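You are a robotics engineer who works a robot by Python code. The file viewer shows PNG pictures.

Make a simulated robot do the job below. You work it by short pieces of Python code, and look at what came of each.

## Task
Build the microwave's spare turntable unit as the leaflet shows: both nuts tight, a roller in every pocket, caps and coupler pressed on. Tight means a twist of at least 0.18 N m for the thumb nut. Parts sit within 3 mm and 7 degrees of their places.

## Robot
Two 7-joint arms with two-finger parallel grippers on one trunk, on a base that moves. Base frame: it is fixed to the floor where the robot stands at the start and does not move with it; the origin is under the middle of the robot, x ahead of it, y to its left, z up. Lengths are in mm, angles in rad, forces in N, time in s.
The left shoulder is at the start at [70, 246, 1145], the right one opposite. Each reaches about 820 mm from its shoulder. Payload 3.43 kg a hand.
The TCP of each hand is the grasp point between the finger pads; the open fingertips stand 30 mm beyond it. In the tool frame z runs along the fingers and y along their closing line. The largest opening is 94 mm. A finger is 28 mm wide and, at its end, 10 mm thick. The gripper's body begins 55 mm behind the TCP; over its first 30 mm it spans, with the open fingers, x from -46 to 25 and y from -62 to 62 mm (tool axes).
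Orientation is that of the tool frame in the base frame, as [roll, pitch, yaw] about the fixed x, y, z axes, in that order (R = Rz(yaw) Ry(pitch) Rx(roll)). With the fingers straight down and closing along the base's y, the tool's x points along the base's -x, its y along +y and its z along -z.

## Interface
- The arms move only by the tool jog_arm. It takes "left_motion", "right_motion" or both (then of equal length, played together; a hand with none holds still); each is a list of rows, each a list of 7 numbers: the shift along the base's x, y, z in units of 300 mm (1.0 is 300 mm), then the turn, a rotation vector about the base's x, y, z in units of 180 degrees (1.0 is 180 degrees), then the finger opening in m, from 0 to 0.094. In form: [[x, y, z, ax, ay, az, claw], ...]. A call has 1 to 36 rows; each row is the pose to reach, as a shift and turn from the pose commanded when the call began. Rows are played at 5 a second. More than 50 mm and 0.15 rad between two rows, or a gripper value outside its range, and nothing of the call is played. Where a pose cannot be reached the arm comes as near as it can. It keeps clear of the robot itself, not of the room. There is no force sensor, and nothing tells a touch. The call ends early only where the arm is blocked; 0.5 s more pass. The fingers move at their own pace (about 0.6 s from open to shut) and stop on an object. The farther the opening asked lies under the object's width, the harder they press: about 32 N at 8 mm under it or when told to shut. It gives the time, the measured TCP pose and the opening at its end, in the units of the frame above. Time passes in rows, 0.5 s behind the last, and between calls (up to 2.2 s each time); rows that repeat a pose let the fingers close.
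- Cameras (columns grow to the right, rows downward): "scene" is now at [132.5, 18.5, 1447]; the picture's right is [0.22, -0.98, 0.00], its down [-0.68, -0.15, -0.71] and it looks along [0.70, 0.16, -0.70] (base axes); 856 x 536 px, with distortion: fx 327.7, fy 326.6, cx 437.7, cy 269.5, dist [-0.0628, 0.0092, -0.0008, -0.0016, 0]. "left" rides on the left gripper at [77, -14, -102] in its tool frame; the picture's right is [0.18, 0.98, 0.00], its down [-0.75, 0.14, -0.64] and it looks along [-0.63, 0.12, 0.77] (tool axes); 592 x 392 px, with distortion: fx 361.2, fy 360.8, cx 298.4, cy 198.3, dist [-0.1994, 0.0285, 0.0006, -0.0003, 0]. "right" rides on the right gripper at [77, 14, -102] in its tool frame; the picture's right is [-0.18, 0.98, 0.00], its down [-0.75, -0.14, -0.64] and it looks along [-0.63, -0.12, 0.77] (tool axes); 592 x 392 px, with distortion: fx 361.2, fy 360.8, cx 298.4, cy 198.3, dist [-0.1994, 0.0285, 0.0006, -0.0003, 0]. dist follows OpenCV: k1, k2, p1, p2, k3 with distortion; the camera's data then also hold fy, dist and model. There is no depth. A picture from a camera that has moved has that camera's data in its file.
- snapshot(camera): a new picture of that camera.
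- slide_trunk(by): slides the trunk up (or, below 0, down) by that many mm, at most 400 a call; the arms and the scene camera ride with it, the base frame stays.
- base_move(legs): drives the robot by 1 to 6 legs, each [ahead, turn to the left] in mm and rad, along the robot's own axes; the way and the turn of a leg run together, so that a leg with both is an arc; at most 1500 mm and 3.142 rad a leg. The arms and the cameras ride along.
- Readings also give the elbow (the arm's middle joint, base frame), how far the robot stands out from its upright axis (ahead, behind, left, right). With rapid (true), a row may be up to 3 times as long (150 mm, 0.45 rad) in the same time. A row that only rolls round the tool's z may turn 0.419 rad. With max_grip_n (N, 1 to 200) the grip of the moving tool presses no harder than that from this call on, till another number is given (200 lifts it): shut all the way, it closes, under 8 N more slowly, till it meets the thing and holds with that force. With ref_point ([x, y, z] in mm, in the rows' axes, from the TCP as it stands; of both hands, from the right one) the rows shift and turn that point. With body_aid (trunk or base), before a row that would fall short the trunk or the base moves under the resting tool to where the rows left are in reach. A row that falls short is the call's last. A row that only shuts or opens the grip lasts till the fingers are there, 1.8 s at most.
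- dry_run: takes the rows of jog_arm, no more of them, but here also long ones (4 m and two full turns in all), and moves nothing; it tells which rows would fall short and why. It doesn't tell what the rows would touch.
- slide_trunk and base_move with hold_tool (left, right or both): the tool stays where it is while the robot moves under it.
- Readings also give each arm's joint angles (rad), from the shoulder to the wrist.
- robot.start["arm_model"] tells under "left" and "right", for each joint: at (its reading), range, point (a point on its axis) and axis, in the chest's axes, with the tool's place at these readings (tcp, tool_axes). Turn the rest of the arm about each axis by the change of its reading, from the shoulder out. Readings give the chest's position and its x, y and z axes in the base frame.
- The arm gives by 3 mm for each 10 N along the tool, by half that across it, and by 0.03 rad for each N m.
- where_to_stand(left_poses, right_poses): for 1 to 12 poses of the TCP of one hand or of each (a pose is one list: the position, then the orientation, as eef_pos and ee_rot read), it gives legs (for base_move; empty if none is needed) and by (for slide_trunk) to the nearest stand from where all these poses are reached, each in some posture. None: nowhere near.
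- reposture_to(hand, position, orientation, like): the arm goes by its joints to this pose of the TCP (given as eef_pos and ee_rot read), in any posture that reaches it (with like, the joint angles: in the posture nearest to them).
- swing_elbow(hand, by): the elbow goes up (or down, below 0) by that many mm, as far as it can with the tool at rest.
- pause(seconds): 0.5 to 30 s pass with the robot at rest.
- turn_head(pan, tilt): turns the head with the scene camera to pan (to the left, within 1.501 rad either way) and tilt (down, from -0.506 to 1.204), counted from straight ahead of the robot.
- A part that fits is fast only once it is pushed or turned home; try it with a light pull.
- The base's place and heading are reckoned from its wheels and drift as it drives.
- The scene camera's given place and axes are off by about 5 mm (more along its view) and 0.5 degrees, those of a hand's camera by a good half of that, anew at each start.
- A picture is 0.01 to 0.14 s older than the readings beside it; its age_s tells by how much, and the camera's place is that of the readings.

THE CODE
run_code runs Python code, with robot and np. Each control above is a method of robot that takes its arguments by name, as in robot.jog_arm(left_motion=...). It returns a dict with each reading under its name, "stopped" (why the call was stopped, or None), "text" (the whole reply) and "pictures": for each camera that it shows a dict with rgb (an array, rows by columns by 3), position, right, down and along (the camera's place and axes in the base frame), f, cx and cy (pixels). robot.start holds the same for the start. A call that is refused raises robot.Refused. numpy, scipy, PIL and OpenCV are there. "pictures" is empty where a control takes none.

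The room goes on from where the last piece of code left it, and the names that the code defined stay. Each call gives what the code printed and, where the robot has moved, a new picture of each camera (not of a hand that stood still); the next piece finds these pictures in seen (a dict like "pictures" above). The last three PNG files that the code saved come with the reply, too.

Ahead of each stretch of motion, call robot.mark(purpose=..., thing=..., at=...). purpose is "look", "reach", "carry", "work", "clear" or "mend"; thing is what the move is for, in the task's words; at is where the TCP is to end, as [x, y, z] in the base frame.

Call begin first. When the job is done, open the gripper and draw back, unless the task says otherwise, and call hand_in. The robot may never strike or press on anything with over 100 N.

Request:
begin()

```text
The code runs in /workdir/runs/start0.
clock: 0.0
left_eef_pos: [498.4, 283.1, 1128.1]
left_ee_rot: [3.141, 0.001, 3.14]
left_width: 94.0
left_joint angles: [2.857, -0.03, -0.127, 1.679, 0.469, -1.401, 0.258]
left_elbow: [178.7, 241.7, 1413.9]
right_eef_pos: [484.3, -66.9, 1145.7]
right_ee_rot: [3.141, 0.0, 3.14]
right_width: 94.0
right_joint angles: [2.456, 0.33, 0.988, 1.538, 1.866, 1.752, -2.779]
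right_elbow: [260.0, -316.2, 1352.9]
trunk travel left (down, up): [-725.0, 115.0]
robot x, y, heading: [-0.5, -1.3, -0.003]
stands out: [548.0, 272.0, 346.0, 393.0]
chest position: [0.5, 1.0, 1144.4]
chest axes: [[1.0, 0.0, -0.0001], [0.0, 1.0, 0.0], [0.0001, 0.0, 1.0]]
head pan, tilt: [0.22, 0.775]
at 0 s; pictures: scene, right, left
```

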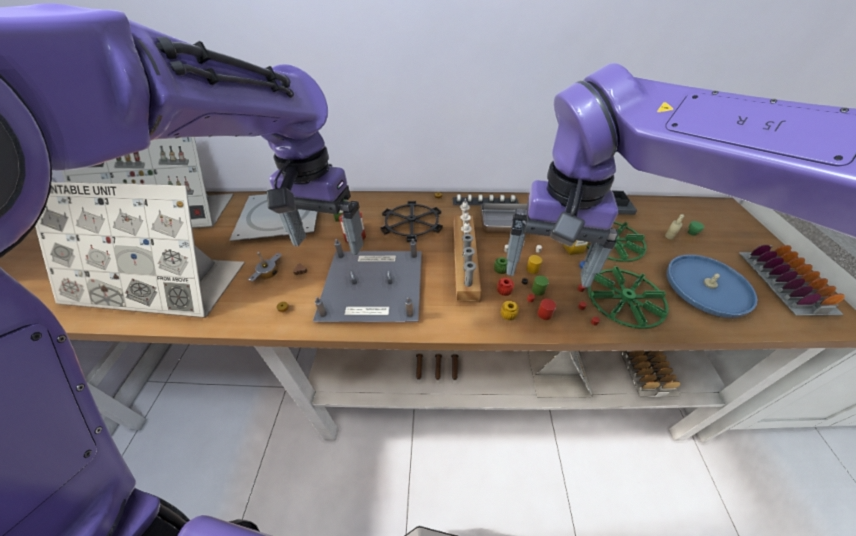

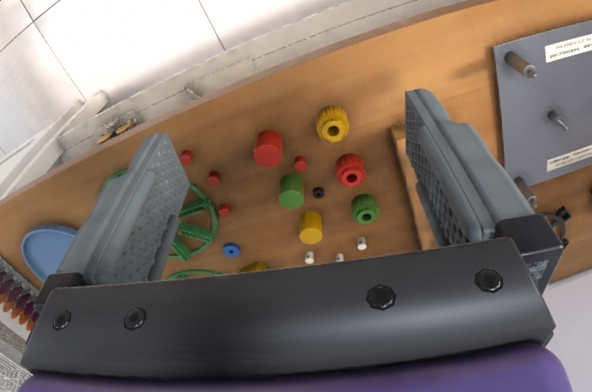

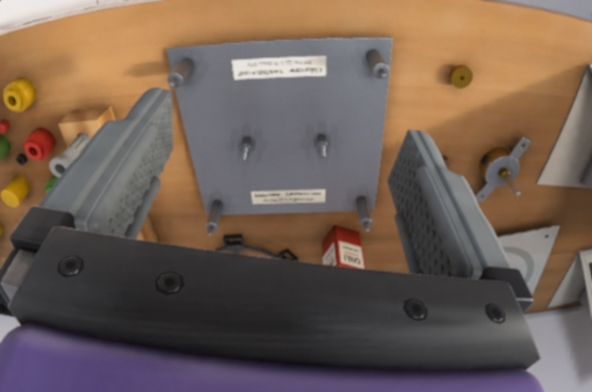

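```python
import cv2, json
from PIL import Image
print(robot.start.keys())
for k,v in robot.start.items():
    if k not in('pictures',): print(k, v)
for c,p in robot.start['pictures'].items():
    print(c,{k:v for k,v in p.items() if k!='rgb'})
def crop(p,x0,y0,x1,y1,s,name):
    im=p['rgb'] if isinstance(p,dict) else p
    Image.fromarray(cv2.resize(im[y0:y1,x0:x1],None,fx=s,fy=s,interpolation=cv2.INTER_CUBIC)).save(name)
S0=robot.start['pictures']
crop(S0['scene'],20,120,260,330,5,'a.png')
crop(S0['scene'],220,170,540,340,4,'b.png')
crop(S0['scene'],480,170,856,340,4,'c.png')
```

```text
dict_keys(['stopped', 'text', 'clock', 'left_eef_pos', 'left_ee_rot', 'left_width', 'left_joint angles', 'left_elbow', 'right_eef_pos', 'right_ee_rot', 'right_width', 'right_joint angles', 'right_elbow', 'trunk travel left (down, up)', 'robot x, y, heading', 'stands out', 'chest position', 'chest axes', 'head pan, tilt', 'pictures', 'arm_model'])
stopped None
text clock: 0.0
left_eef_pos: [498.4, 283.1, 1128.1]
left_ee_rot: [3.141, 0.001, 3.14]
left_width: 94.0
left_joint angles: [2.857, -0.03, -0.127, 1.679, 0.469, -1.401, 0.258]
left_elbow: [178.7, 241.7, 1413.9]
right_eef_pos: [484.3, -66.9, 1145.7]
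right_ee_rot: [3.141, 0.0, 3.14]
right_width: 94.0
right_joint angles: [2.456, 0.33, 0.988, 1.538, 1.866, 1.752, -2.779]
right_elbow: [260.0, -316.2, 1352.9]
trunk travel left (down, up): [-725.0, 115.0]
robot x, y, heading: [-0.5, -1.3, -0.003]
stands out: [548.0, 272.0, 346.0, 393.0]
chest position: [0.5, 1.0, 1144.4]
chest axes: [[1.0, 0.0, -0.0001], [0.0, 1.0, 0.0], [0.0001, 0.0, 1.0]]
head pan, tilt: [0.22, 0.775]
clock 0.0
left_eef_pos [498.4, 283.1, 1128.1]
left_ee_rot [3.141, 0.001, 3.14]
left_width 94.0
left_joint angles [2.857, -0.03, -0.127, 1.679, 0.469, -1.401, 0.258]
left_elbow [178.7, 241.7, 1413.9]
right_eef_pos [484.3, -66.9, 1145.7]
right_ee_rot [3.141, 0.0, 3.14]
right_width 94.0
right_joint angles [2.456, 0.33, 0.988, 1.538, 1.866, 1.752, -2.779]
right_elbow [260.0, -316.2, 1352.9]
trunk travel left (down, up) [-725.0, 115.0]
robot x, y, heading [-0.5, -1.3, -0.003]
stands out [548.0, 272.0, 346.0, 393.0]
chest position [0.5, 1.0, 1144.4]
chest axes [[1.0, 0.0, -0.0001], [0.0, 1.0, 0.0], [0.0001, 0.0, 1.0]]
head pan, tilt [0.22, 0.775]
arm_model {'left': {'at': [2.8578, -0.02967, -0.12776, 1.67813, 0.46897, -1.4022, 0.25831], 'range': [[-1.15192, 2.96706], [-0.40143, 2.56563], [-2.56563, 2.56563], [0.03491, 2.51327], [-2.86234, 2.86234], [-2.86234, 2.86234], [-3.00197, 3.00197]], 'point': [[69.8, 177.0, 0.1], [69.8, 246.2, 0.1], [94.1, 243.7, 83.4], [179.1, 241.4, 269.8], [288.6, 254.8, 257.1], [497.4, 284.4, 171.7], [497.4, 284.4, 116.7]], 'axis': [[0.0, -1.0, 0.0], [-0.9601, 0.0, 0.2798], [-0.2797, 0.0297, -0.9596], [-0.1141, 0.9914, 0.064], [-0.9178, -0.1299, 0.3752], [-0.2221, -0.837, 0.5001], [-0.0009, 0.0002, 1.0]], 'slides': [False, False, False, False, False, False, False], 'tcp': [497.5, 284.3, -18.3], 'tool_axes': [[-1.0, 0.0005, -0.0009], [0.0005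, 1.0, -0.0002], [0.0009, -0.0002, -1.0]]}, 'right': {'at': [2.45638, 0.32917, 0.98821, 1.53729, 1.86593, 1.75196, -2.77944], 'range': [[-1.15192, 2.96706], [-0.40143, 2.56563], [-2.56563, 2.56563], [0.03491, 2.51327], [-2.86234, 2.86234], [-2.86234, 2.86234], [-3.00197, 3.00197]], 'point': [[69.8, -177.1, 0.1], [69.8, -246.3, 0.1], [121.8, -274.4, 63.7], [260.9, -316.5, 208.1], [344.1, -243.5, 217.7], [484.3, -66.3, 191.7], [484.3, -66.3, 136.7]], 'axis': [[0.0, -1.0, 0.0], [0.7744, 0.0, -0.6327], [0.5988, -0.3233, 0.7328], [-0.5341, 0.5206, 0.6661], [0.6166, 0.7789, -0.1144], [-0.3054, 0.8104, -0.5], [0.0006, 0.0004, -1.0]], 'slides': [False, False, False, False, False, False, False], 'tcp': [484.4, -66.2, 1.7], 'tool_axes': [[-1.0, 0.0014, -0.0006], [0.0014, 1.0, 0.0004], [0.0006, 0.0004, -1.0]]}}
scene {'position': array([ 132.5,   18.5, 1447. ]), 'right': array([ 0.2179, -0.976 ,  0.    ]), 'down': array([-0.6824, -0.1524, -0.7149]), 'along': array([ 0.6978,  0.1558, -0.6992]), 'f': 327.7, 'cx': 437.7, 'cy': 269.5, 'fy': 326.6, 'dist': array([-0.0628,  0.0092, -0.0008, -0.0016,  0.    ]), 'model': 'radial', 'age_s': 0.054}
right {'position': array([ 407.3,  -52.9, 1248.5]), 'right': array([ 0.186 ,  0.9825, -0.0016]), 'down': array([ 0.7537, -0.1417,  0.6418]), 'along': array([ 0.6303, -0.1206, -0.7669]), 'f': 361.2, 'cx': 298.4, 'cy': 198.3, 'fy': 360.8, 'dist': array([-0.1994,  0.0285,  0.0006, -0.0003,  0.    ]), 'model': 'radial', 'age_s': 0.03}
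left {'position': array([ 420.3,  269.3, 1227.6]), 'right': array([-1.823e-01,  9.832e-01,  5.000e-04]), 'down': array([0.7528, 0.1392, 0.6433]), 'along': array([ 0.6325,  0.1177, -0.7656]), 'f': 361.2, 'cx': 298.4, 'cy': 198.3, 'fy': 360.8, 'dist': array([-0.1994,  0.0285,  0.0006, -0.0003,  0.    ]), 'model': 'radial', 'age_s': 0.03}
at 0 s; pictures: a.png, b.png, c.png
```

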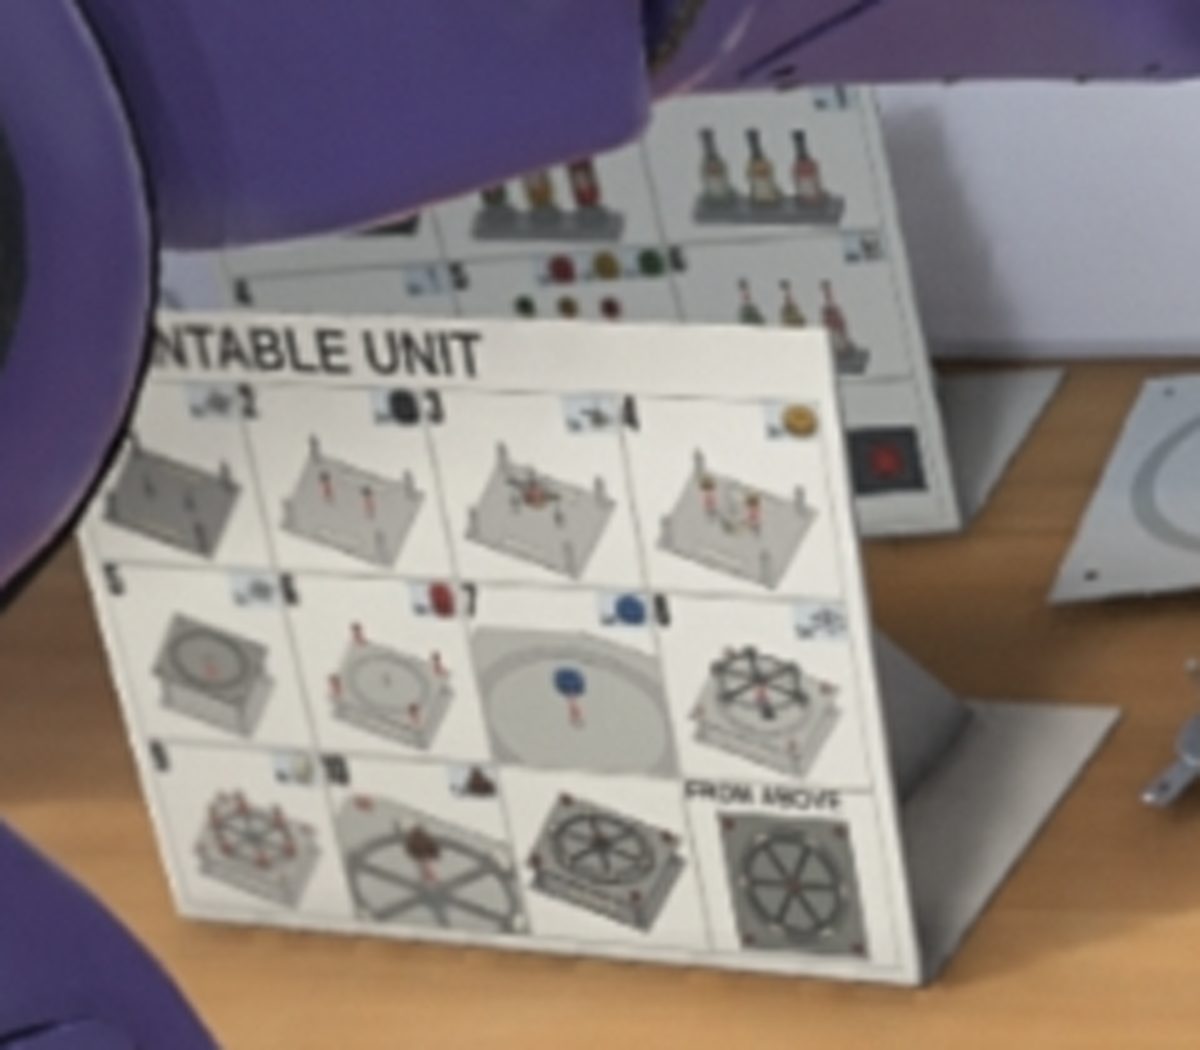

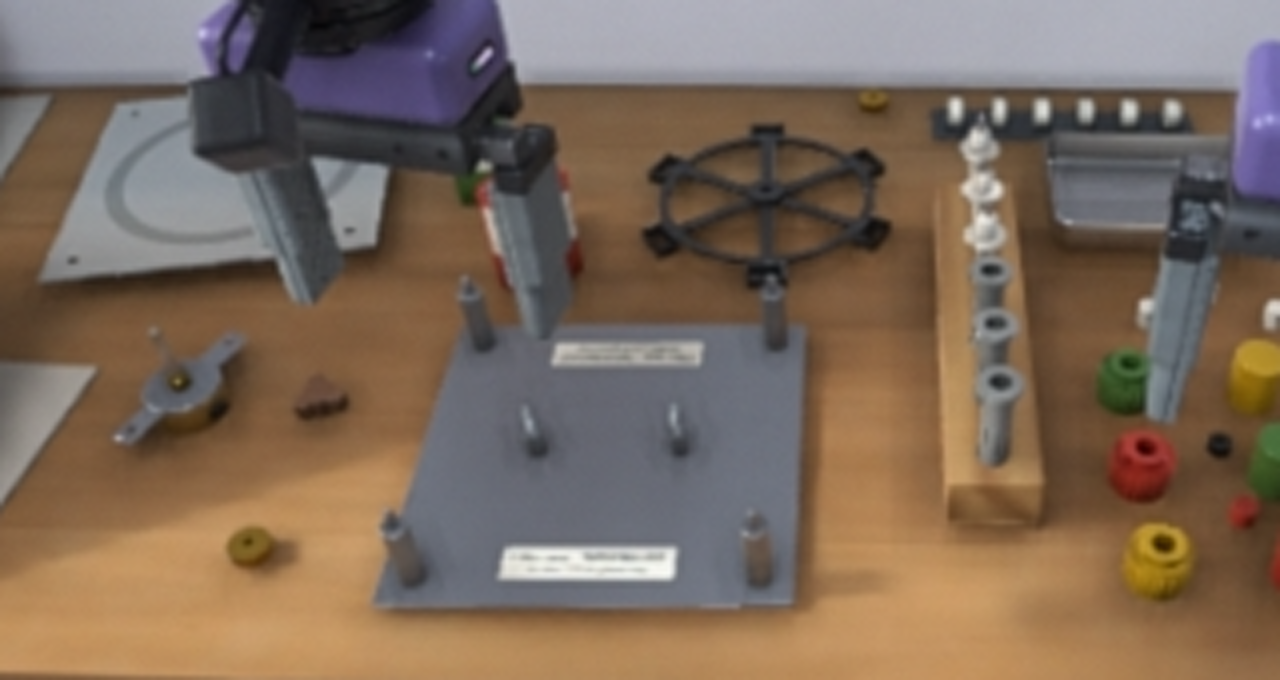

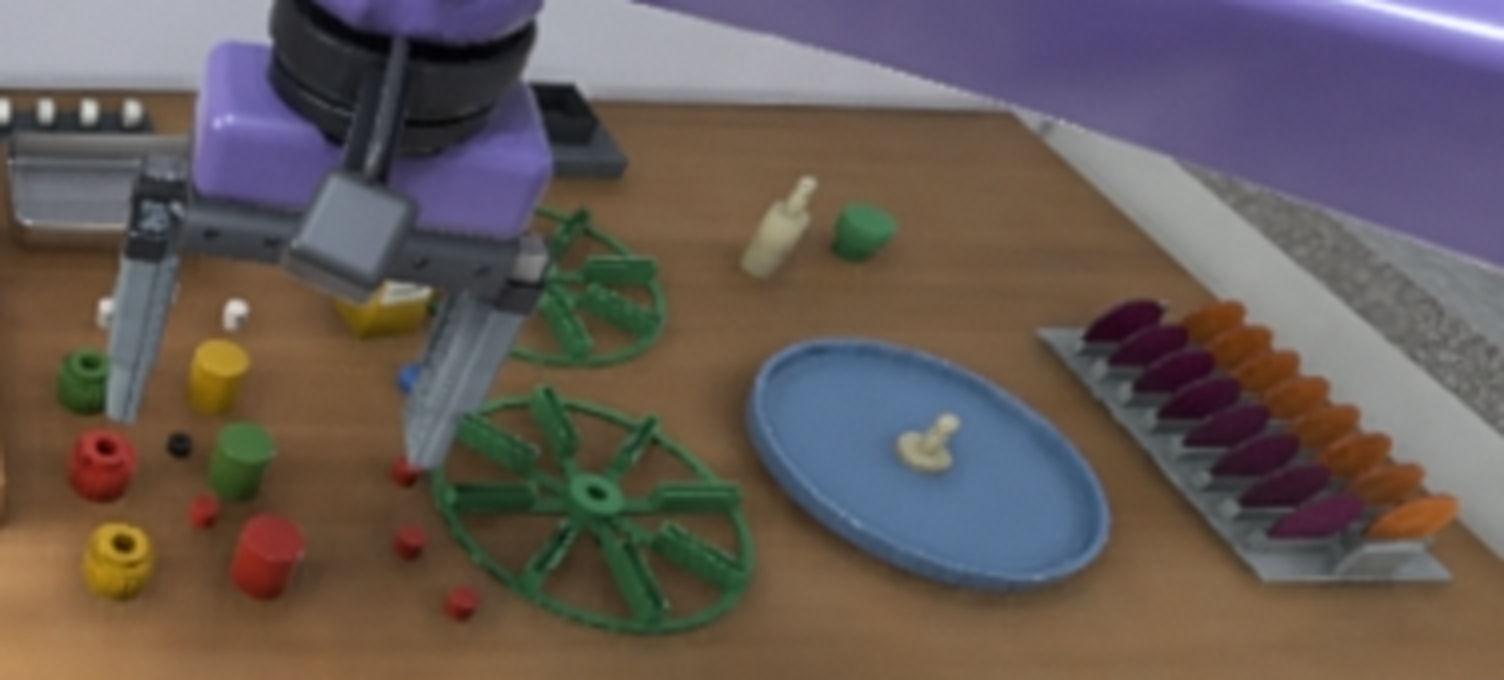

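```python
from scipy.spatial.transform import Rotation as Rot
def K(p): return np.array([[p['f'],0,p['cx']],[0,p['fy'],p['cy']],[0,0,1.]])
def Rc(p): return np.array([p['right'],p['down'],p['along']]).T
def ray(p,u,v):
    n=cv2.undistortPointsIter(np.array([[[u,v]]],float),K(p),np.array(p['dist'],float),None,None,(3,100,1e-10))[0,0]
    d=Rc(p)@np.array([n[0],n[1],1.]); return np.array(p['position'],float),d/np.linalg.norm(d)
def onz(p,u,v,z):
    o,d=ray(p,u,v); return o+d*(z-o[2])/d[2]
def proj(p,X):
    X=np.atleast_2d(np.array(X,float)); Y=(X-p['position'])@Rc(p)
    r=cv2.projectPoints(Y,np.zeros(3),np.zeros(3),K(p),np.array(p['dist'],float))[0][:,0]
    return r[0] if len(r)==1 else r
def tri(*obs):
    A=np.zeros((3,3));b=np.zeros(3);L=[]
    for p,u,v in obs:
        o,d=ray(p,u,v);M=np.eye(3)-np.outer(d,d);A+=M;b+=M@o;L.append((o,M))
    X=np.linalg.solve(A,b)
    return X.round(1),[round(float(np.linalg.norm(M@(X-o))),1) for o,M in L]
np.set_printoptions(precision=3,suppress=True,linewidth=150)
s,l,r=S0['scene'],S0['left'],S0['right']
print('plate FL',tri((s,313.5,321),(l,392,38)))
print('plate FR',tri((s,418.5,321),(l,166,48),(r,493,46)))
print('nut',tri((s,282.5,306),(l,461,76)))
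print('redcap',tri((s,531,297.5),(r,301,163)))
print('black',tri((s,524.6,281),(r,318.5,192)))
crop(l,0,0,592,392,2.5,'a.png');crop(r,0,0,592,392,2.5,'b.png')
```

```text
plate FL (array([497.4, 380.8, 861.5]), [1.3, 1.3])
plate FR (array([552. , 152. , 851.9]), [5.3, 0.9, 4.6])
nut (array([516.7, 467.4, 866.7]), [2.1, 2.1])
redcap (array([665.8, -92.5, 866.5]), [6.5, 6.5])
black (array([733.1, -78.8, 848.6]), [7.3, 7.3])
at 0 s; pictures: a.png, b.png
```

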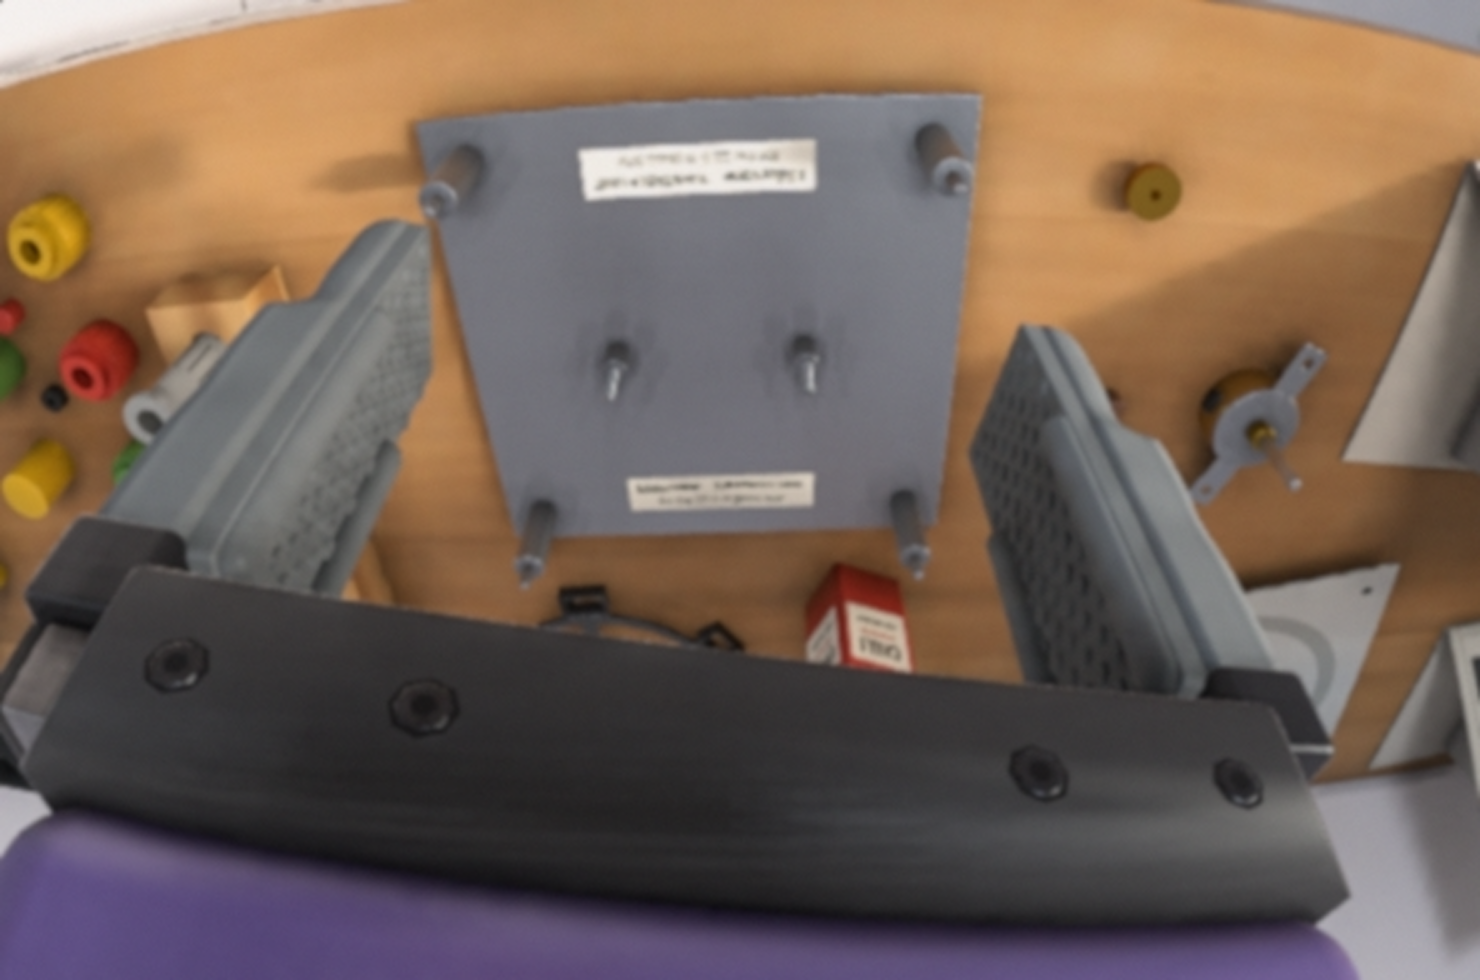

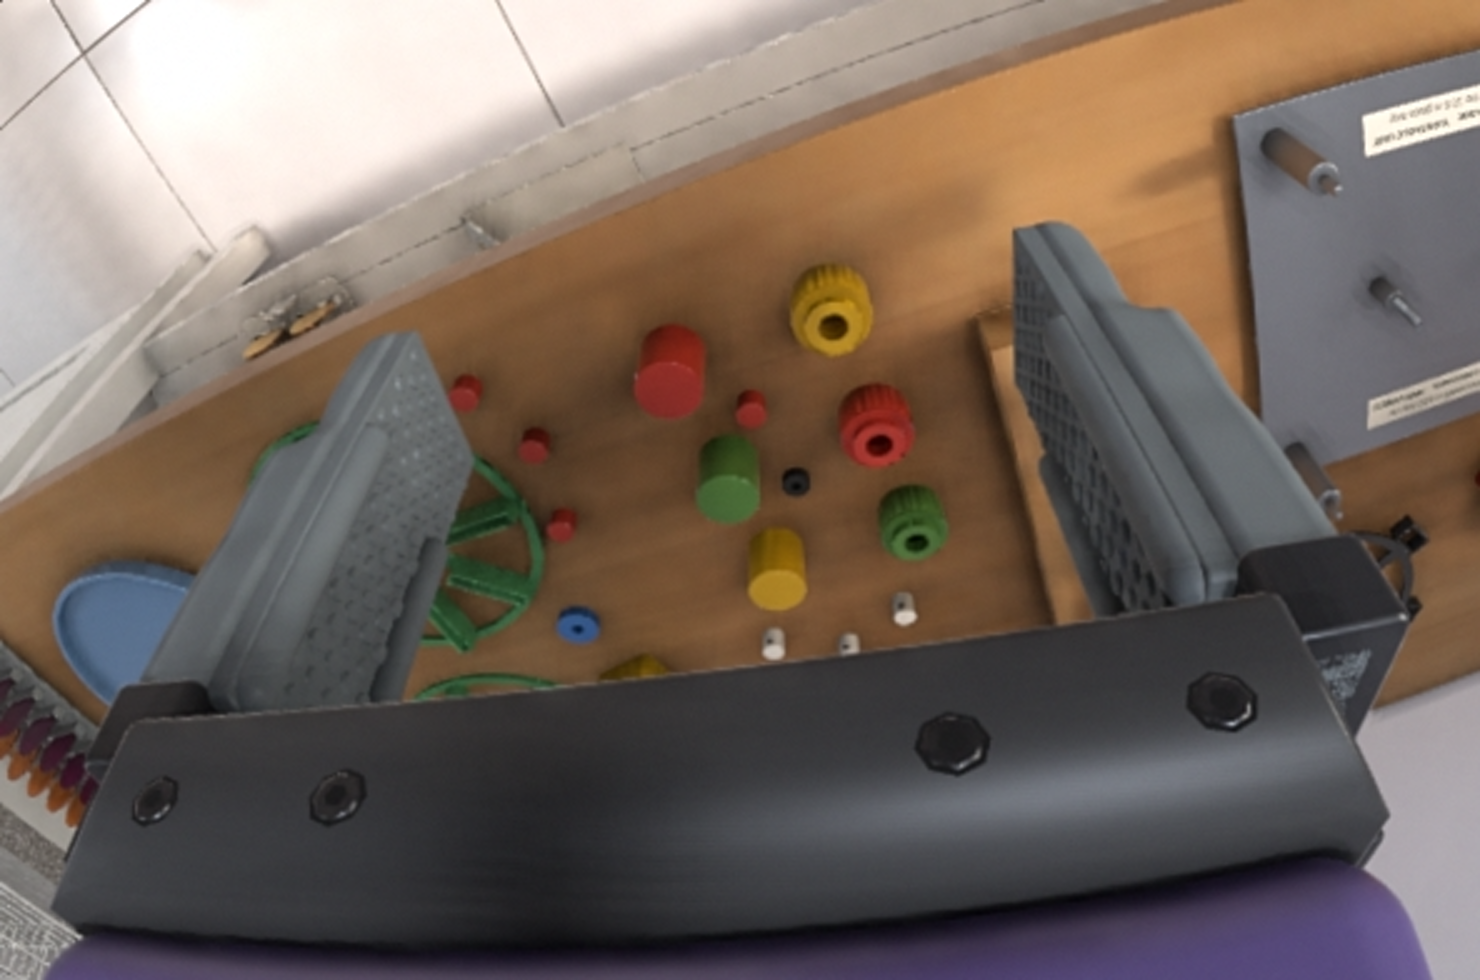

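```python
def snap(cam,n=1):
    ps=[robot.snapshot(camera=cam)['pictures'][cam] for i in range(n)]
    p=dict(ps[-1]); p['rgb']=np.mean([q['rgb'].astype(float) for q in ps],0).round().astype(np.uint8); return p
o=robot.snapshot(camera='scene'); print(o.keys(), o['text'])
def ortho(p,z,x0,x1,y0,y1,s,name=None,grid=50):
    # picture: up=+x, left=+y
    xs=x1-(np.arange(int((x1-x0)*s))+.5)/s; ys=y1-(np.arange(int((y1-y0)*s))+.5)/s
    Y,X=np.meshgrid(ys,xs); P=np.stack([X,Y,np.full_like(X,z)],-1).reshape(-1,3)
    Q=(P-p['position'])@Rc(p); a=Q[:,0]/Q[:,2]; b=Q[:,1]/Q[:,2]; r2=a*a+b*b
    k1,k2,p1,p2,k3=p['dist']; f=1+k1*r2+k2*r2*r2
    u=(a*f+2*p1*a*b+p2*(r2+2*a*a))*p['f']+p['cx']; v=(b*f+p1*(r2+2*b*b)+2*p2*a*b)*p['fy']+p['cy']
    u[(Q[:,2]<=0)|(r2>4)]=-10
    im=cv2.remap(p['rgb'],u.reshape(X.shape).astype('f4'),v.reshape(X.shape).astype('f4'),cv2.INTER_CUBIC)
    if grid:
        ov=im.copy()
        for x in np.arange(np.ceil(x0/grid)*grid,x1,grid):
            r_=int((x1-x)*s); cv2.line(ov,(0,r_),(im.shape[1],r_),(0,255,255),1)
        for y in np.arange(np.ceil(y0/grid)*grid,y1,grid):
            c_=int((y1-y)*s); cv2.line(ov,(c_,0),(c_,im.shape[0]),(0,255,255),1)
        im=cv2.addWeighted(ov,.3,im,.7,0)
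        for x in np.arange(np.ceil(x0/grid)*grid,x1,grid): cv2.putText(im,'%d'%x,(0,int((x1-x)*s)),0,.4,(255,255,0),1)
        for y in np.arange(np.ceil(y0/grid)*grid,y1,grid): cv2.putText(im,'%d'%y,(int((y1-y)*s),10),0,.4,(255,255,0),1)
    if name: Image.fromarray(im).save(name)
    return im
s=snap('scene',6)
ortho(s,850,250,1350,-600,1100,0.9,'a.png',100)
crop(s,20,170,220,330,7,'b.png')
```

```text
dict_keys(['stopped', 'text', 'taken', 'pictures']) taken
at 0 s; pictures: a.png, b.png
```

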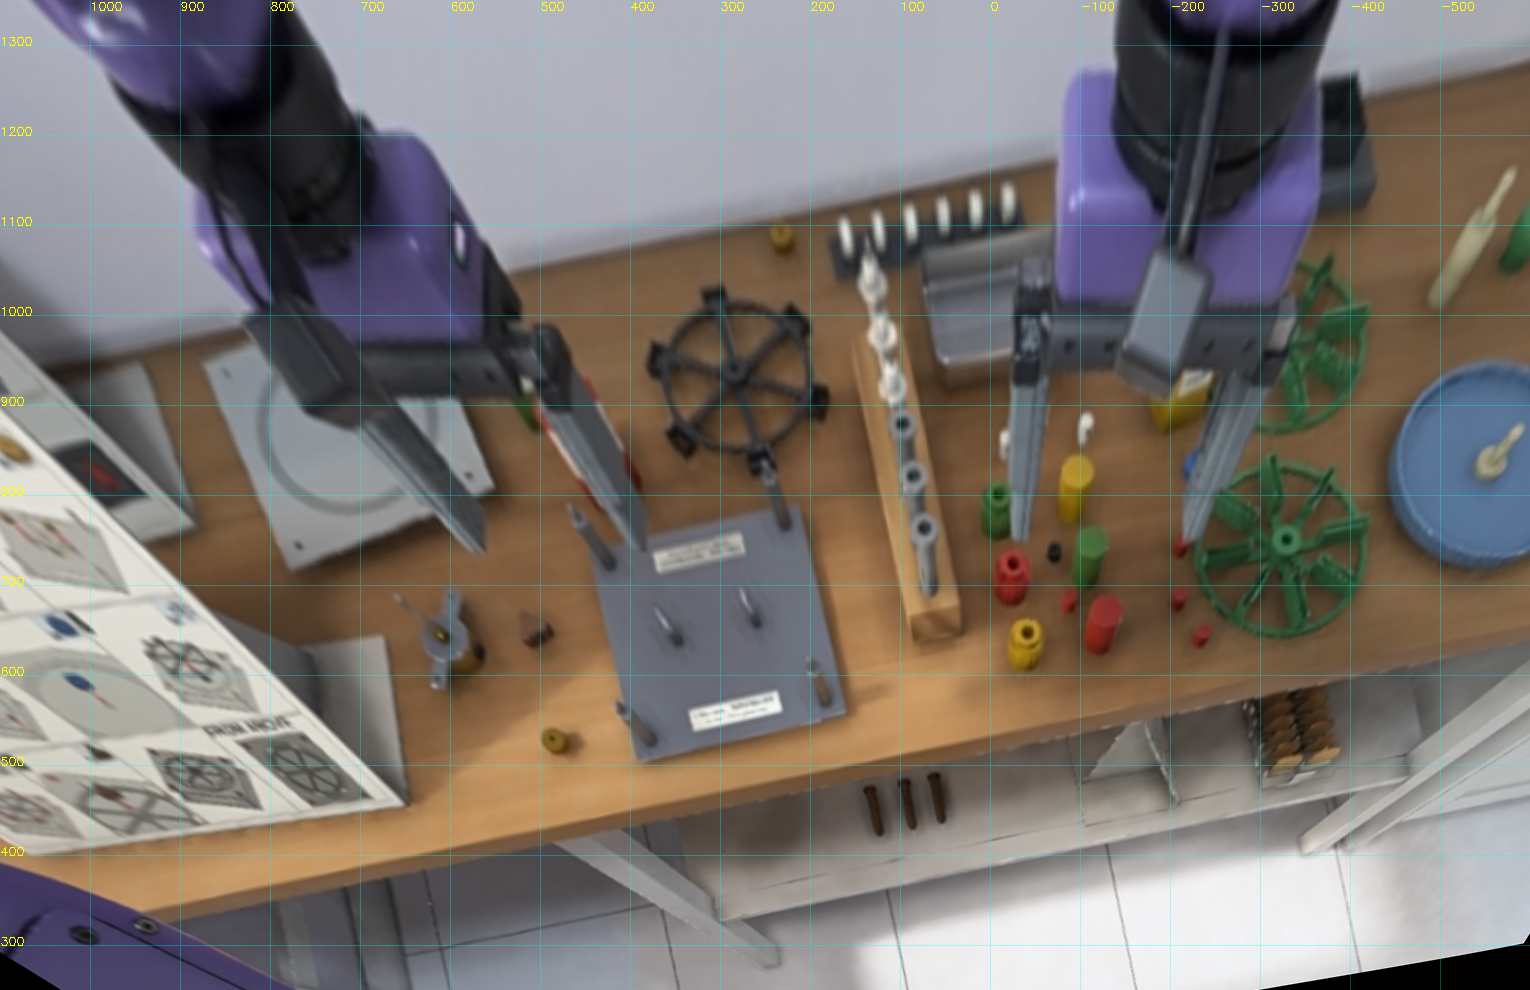

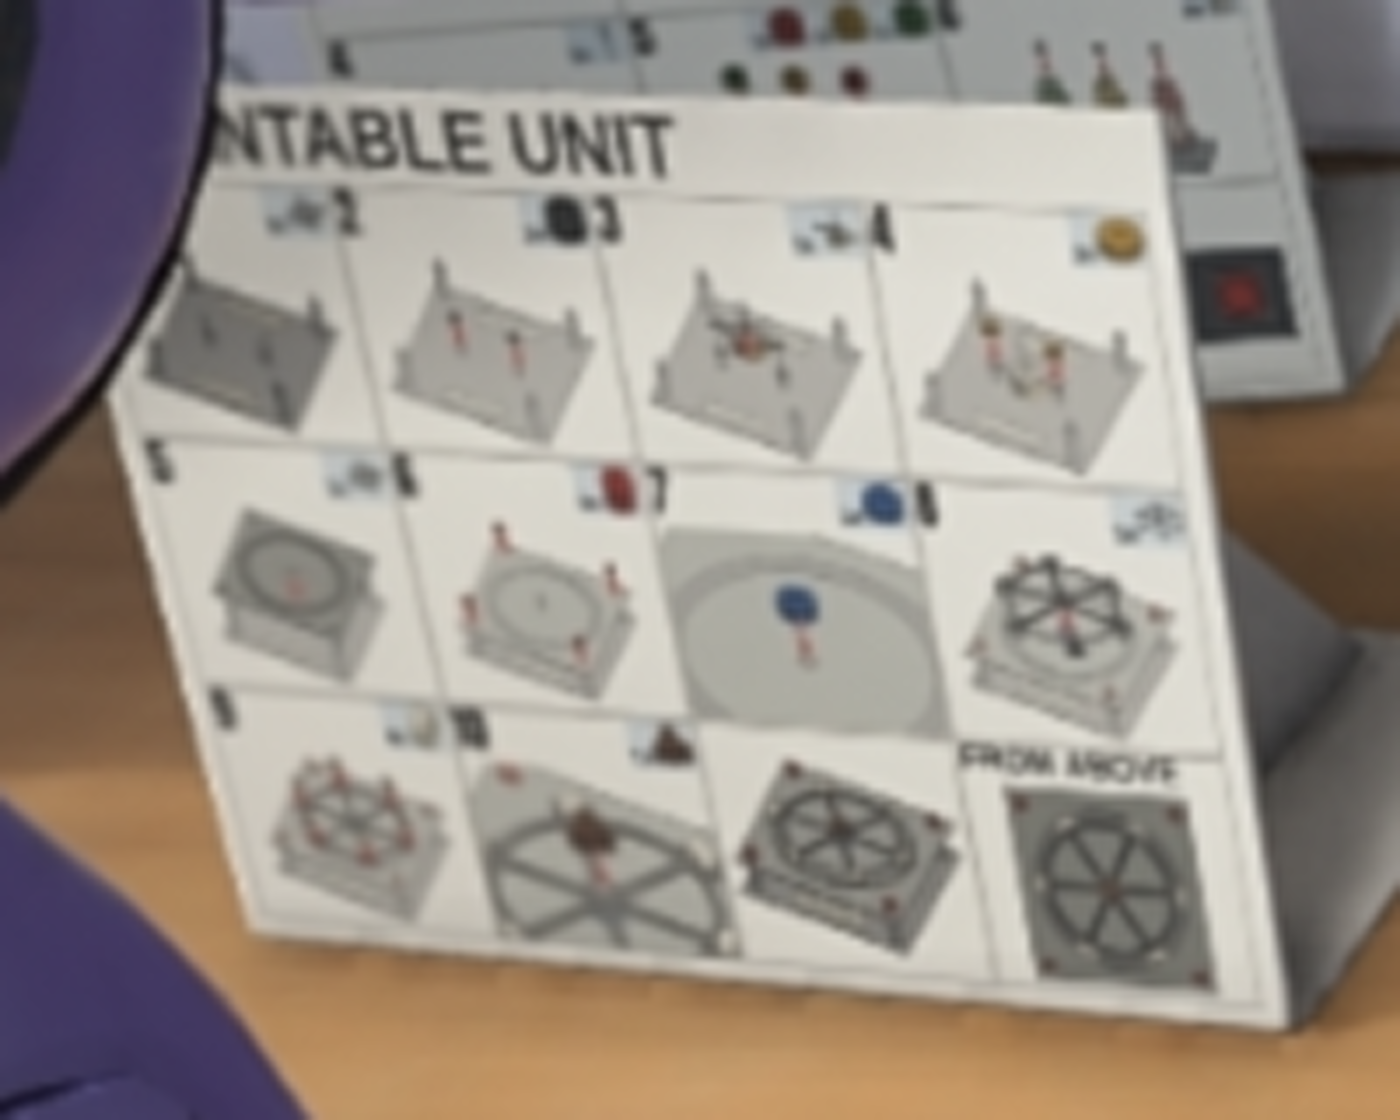

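```python
crop(s,230,320,856,536,2.4,'a.png')
# edges
e=[onz(s,u,v,850) for u,v in [(100,336),(300,341),(500,344),(700,346)]]
print(np.array(e))
for u,v in [(330,439),(680,439),(430,528),(410,534),(455,533)]:
    print((u,v),[onz(s,u,v,z).round() for z in (0,150,300)])
for u,v in [(315,405),(520,407),(720,405)]:
    print((u,v),[onz(s,u,v,z).round() for z in (150,250,350)])
for u,v in [(240,194),(400,191.5),(500,192),(700,196)]:
    print('back',onz(s,u,v,850))
def Rdown(yaw=0,tilt=0):
    R0=np.array([[-1,0,0],[0,1,0],[0,0,-1.]])
    return Rot.from_euler('z',yaw).as_matrix()@Rot.from_euler('y',-tilt).as_matrix()@R0
def rpy(R): return list(Rot.from_matrix(R).as_euler('xyz'))
for t in (0,.3,.5,.8):
    print(t,robot.where_to_stand(right_poses=[[1080,232,865]+rpy(Rdown(.2,t)),[1100,70,865]+rpy(Rdown(.2,t)),[640,305,900]+rpy(Rdown(.2,0))])['text'])
```

```text
[[ 349.313  850.482  850.   ]
 [ 448.179  392.267  850.   ]
 [ 535.478  -27.213  850.   ]
 [ 618.828 -460.167  850.   ]]
(330, 439) [array([484., 558.,   0.]), array([447., 502., 150.]), array([411., 446., 300.])]
(680, 439) [array([ 787., -898.,    0.]), array([ 719., -803.,  150.]), array([ 651., -708.,  300.])]
(430, 528) [array([278.,  78.,   0.]), array([263.,  72., 150.]), array([248.,  66., 300.])]
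(410, 534) [array([245., 143.,   0.]), array([234., 130., 150.]), array([222., 117., 300.])]
(455, 533) [array([283., -12.,   0.]), array([267.,  -9., 150.]), array([252.,  -6., 300.])]
(315, 405) [array([555., 618., 150.]), array([522., 572., 250.]), array([490., 526., 350.])]
(520, 407) [array([ 728., -187.,  150.]), array([ 682., -171.,  250.]), array([ 636., -155.,  350.])]
(720, 405) [array([  894., -1012.,   150.]), array([ 836., -933.,  250.]), array([ 777., -853.,  350.])]
back [948.353 912.439 850.   ]
back [1078.185  363.327  850.   ]
back [1151.665   24.541  850.   ]
back [1302.324 -686.561  850.   ]
0 legs: [[0.0, 0.321], [474.3, 0.0], [0.0, 0.202]]
by: 0.0
0.3 legs: [[0.0, 0.541], [437.3, 0.0], [0.0, -0.017]]
by: 0.0
0.5 legs: [[0.0, 0.541], [437.3, 0.0], [0.0, -0.017]]
by: 0.0
0.8 legs: [[0.0, 0.541], [437.3, 0.0], [0.0, -0.279]]
by: 0.0
at 0 s; pictures: scene, a.png
```

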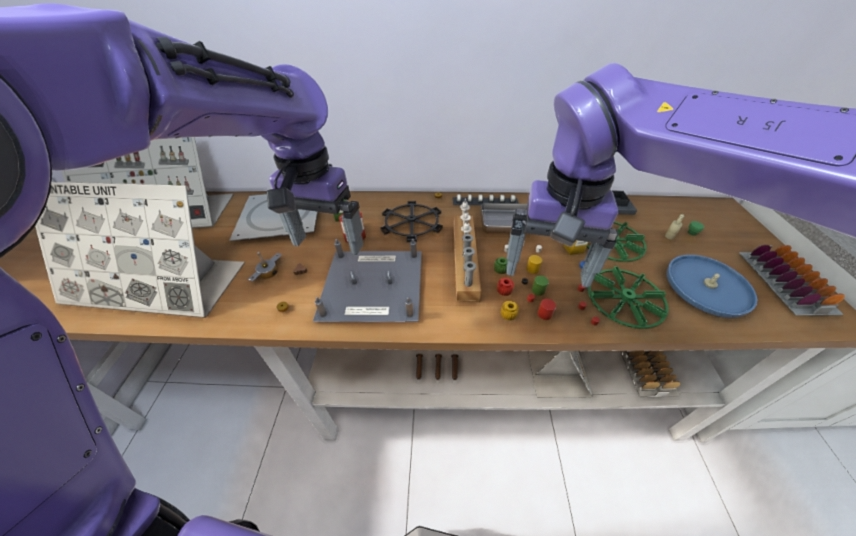

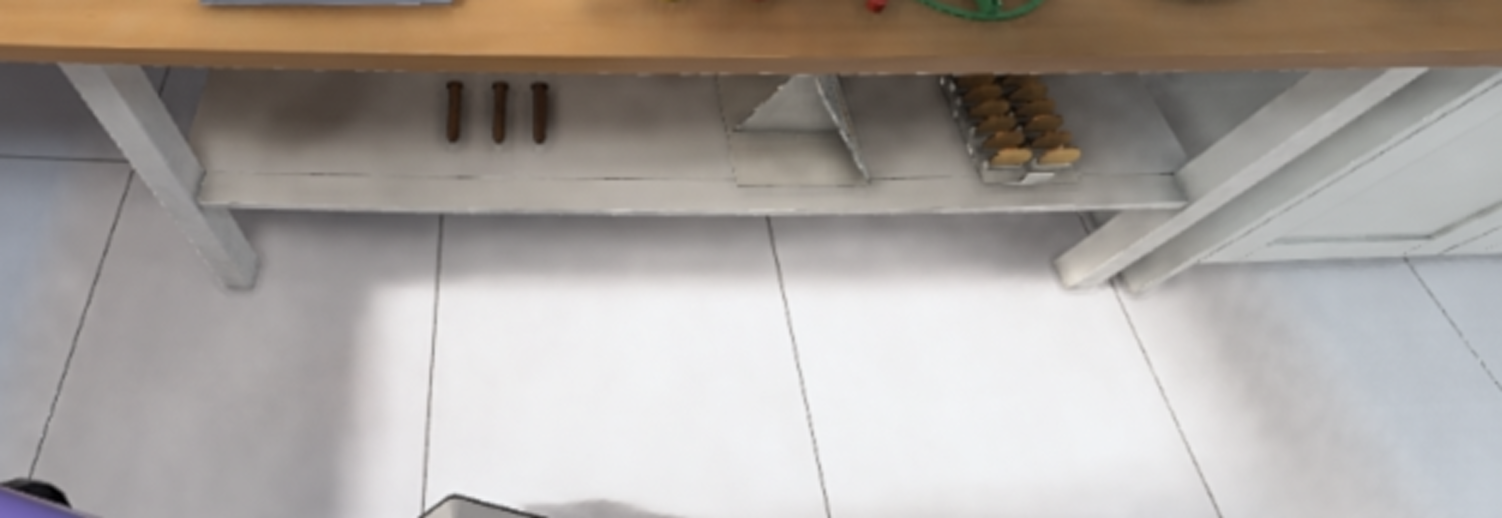

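```python
robot.mark(purpose="look",thing="room between the base and the bench",at=[498,283,1128])
o=robot.turn_head(pan=0.2,tilt=1.2); print(o['text'])
s1=snap('scene',4)
ortho(s1,250,-100,900,-600,600,1.0,'a.png',100)
```

```text
clock: 1.3
left_eef_pos: [498.5, 283.1, 1128.0]
left_ee_rot: [3.141, 0.001, 3.14]
left_width: 94.0
left_joint angles: [2.857, -0.03, -0.127, 1.679, 0.469, -1.401, 0.258]
left_elbow: [178.7, 241.7, 1413.9]
right_eef_pos: [484.4, -66.9, 1145.7]
right_ee_rot: [3.141, 0.0, 3.14]
right_width: 94.0
right_joint angles: [2.456, 0.33, 0.988, 1.538, 1.866, 1.752, -2.78]
right_elbow: [260.0, -316.2, 1352.9]
trunk travel left (down, up): [-725.0, 115.0]
robot x, y, heading: [-0.5, -1.3, -0.003]
stands out: [548.0, 272.0, 346.0, 393.0]
chest position: [0.5, 1.0, 1144.4]
chest axes: [[1.0, 0.0, -0.0002], [0.0, 1.0, 0.0], [0.0002, 0.0, 1.0]]
head pan, tilt: [0.201, 1.201]
at 1 s; pictures: scene, a.png
```

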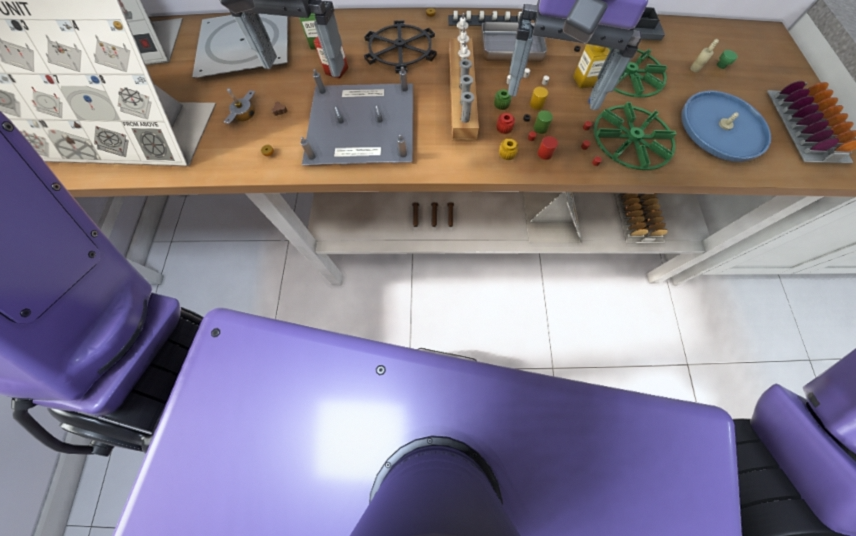

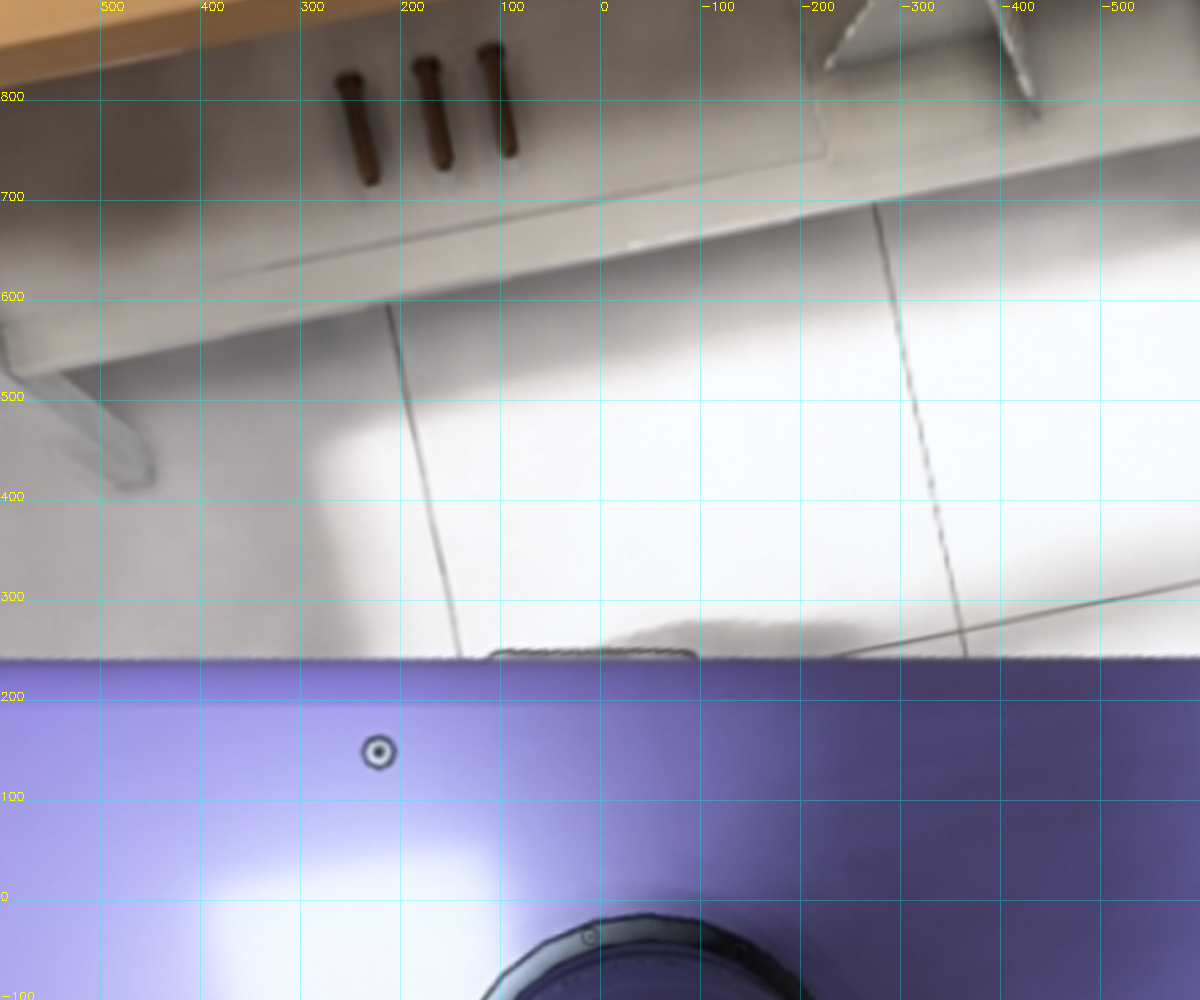

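```python
from scipy.optimize import least_squares
AM=robot.start['arm_model']
def fk(hand,q):
    m=AM[hand]; T=np.eye(4); pts=[]
    for i in range(7):
        a=np.array(m['axis'][i]);a=a/np.linalg.norm(a);p=np.array(m['point'][i])
        pts.append(T[:3,:3]@p+T[:3,3])
        R=Rot.from_rotvec(a*(q[i]-m['at'][i])).as_matrix()
        A=np.eye(4);A[:3,:3]=R;A[:3,3]=p-R@p;T=T@A
    return T[:3,:3]@np.array(m['tcp'])+T[:3,3], T[:3,:3]@np.array(m['tool_axes']).T, np.array(pts)
def ik(hand,P,R,q0,w=0.5):
    rg=np.array(AM[hand]['range']);q0=np.clip(q0,rg[:,0]+.03,rg[:,1]-.03)
    def f(q):
        p,r,_=fk(hand,q); return np.r_[p-P,300*Rot.from_matrix(r@R.T).as_rotvec(),w*(q-q0)]
    s_=least_squares(f,q0,bounds=(rg[:,0]+.02,rg[:,1]-.02)); return s_.x,np.linalg.norm(s_.fun[:6])
BL=onz(s,55,303.5,850);BR=onz(s,204,317,850);print(BL,BR,np.linalg.norm(BL-BR))
ev=(BL-BR)/np.linalg.norm(BL-BR)
o_,d_=ray(s,186,186);t=((BR-o_)@ev)/(d_@ev);TR=o_+t*d_;print('TR',TR,np.linalg.norm(TR-BR))
eu=(TR-BR)/np.linalg.norm(TR-BR);nrm=np.cross(eu,ev);print(eu,nrm)
LC=(BL+BR)/2+(TR-BR)*.44;print(LC)
TH=0.203
def uv(X): X=np.array(X,float);return np.r_[X[0]*np.cos(TH)+X[1]*np.sin(TH),-X[0]*np.sin(TH)+X[1]*np.cos(TH),X[2:]]
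def xy(U): U=np.array(U,float);return np.r_[U[0]*np.cos(TH)-U[1]*np.sin(TH),U[0]*np.sin(TH)+U[1]*np.cos(TH),U[2:]]
print(uv(TR),uv(BR))
crop(s1,170,0,470,130,5,'a.png');crop(s1,420,0,720,130,5,'b.png')
```

```text
[ 397.458 1062.759  850.   ] [454.469 647.312 850.   ] 419.3405676822558
TR [ 602.778  667.664 1106.889] 297.32450795249025
[0.499 0.068 0.864] [-0.856 -0.117  0.503]
[491.22  863.991 963.031]
[ 725.008  532.429 1106.889] [575.64  542.395 850.   ]
at 1 s; pictures: a.png, b.png
```

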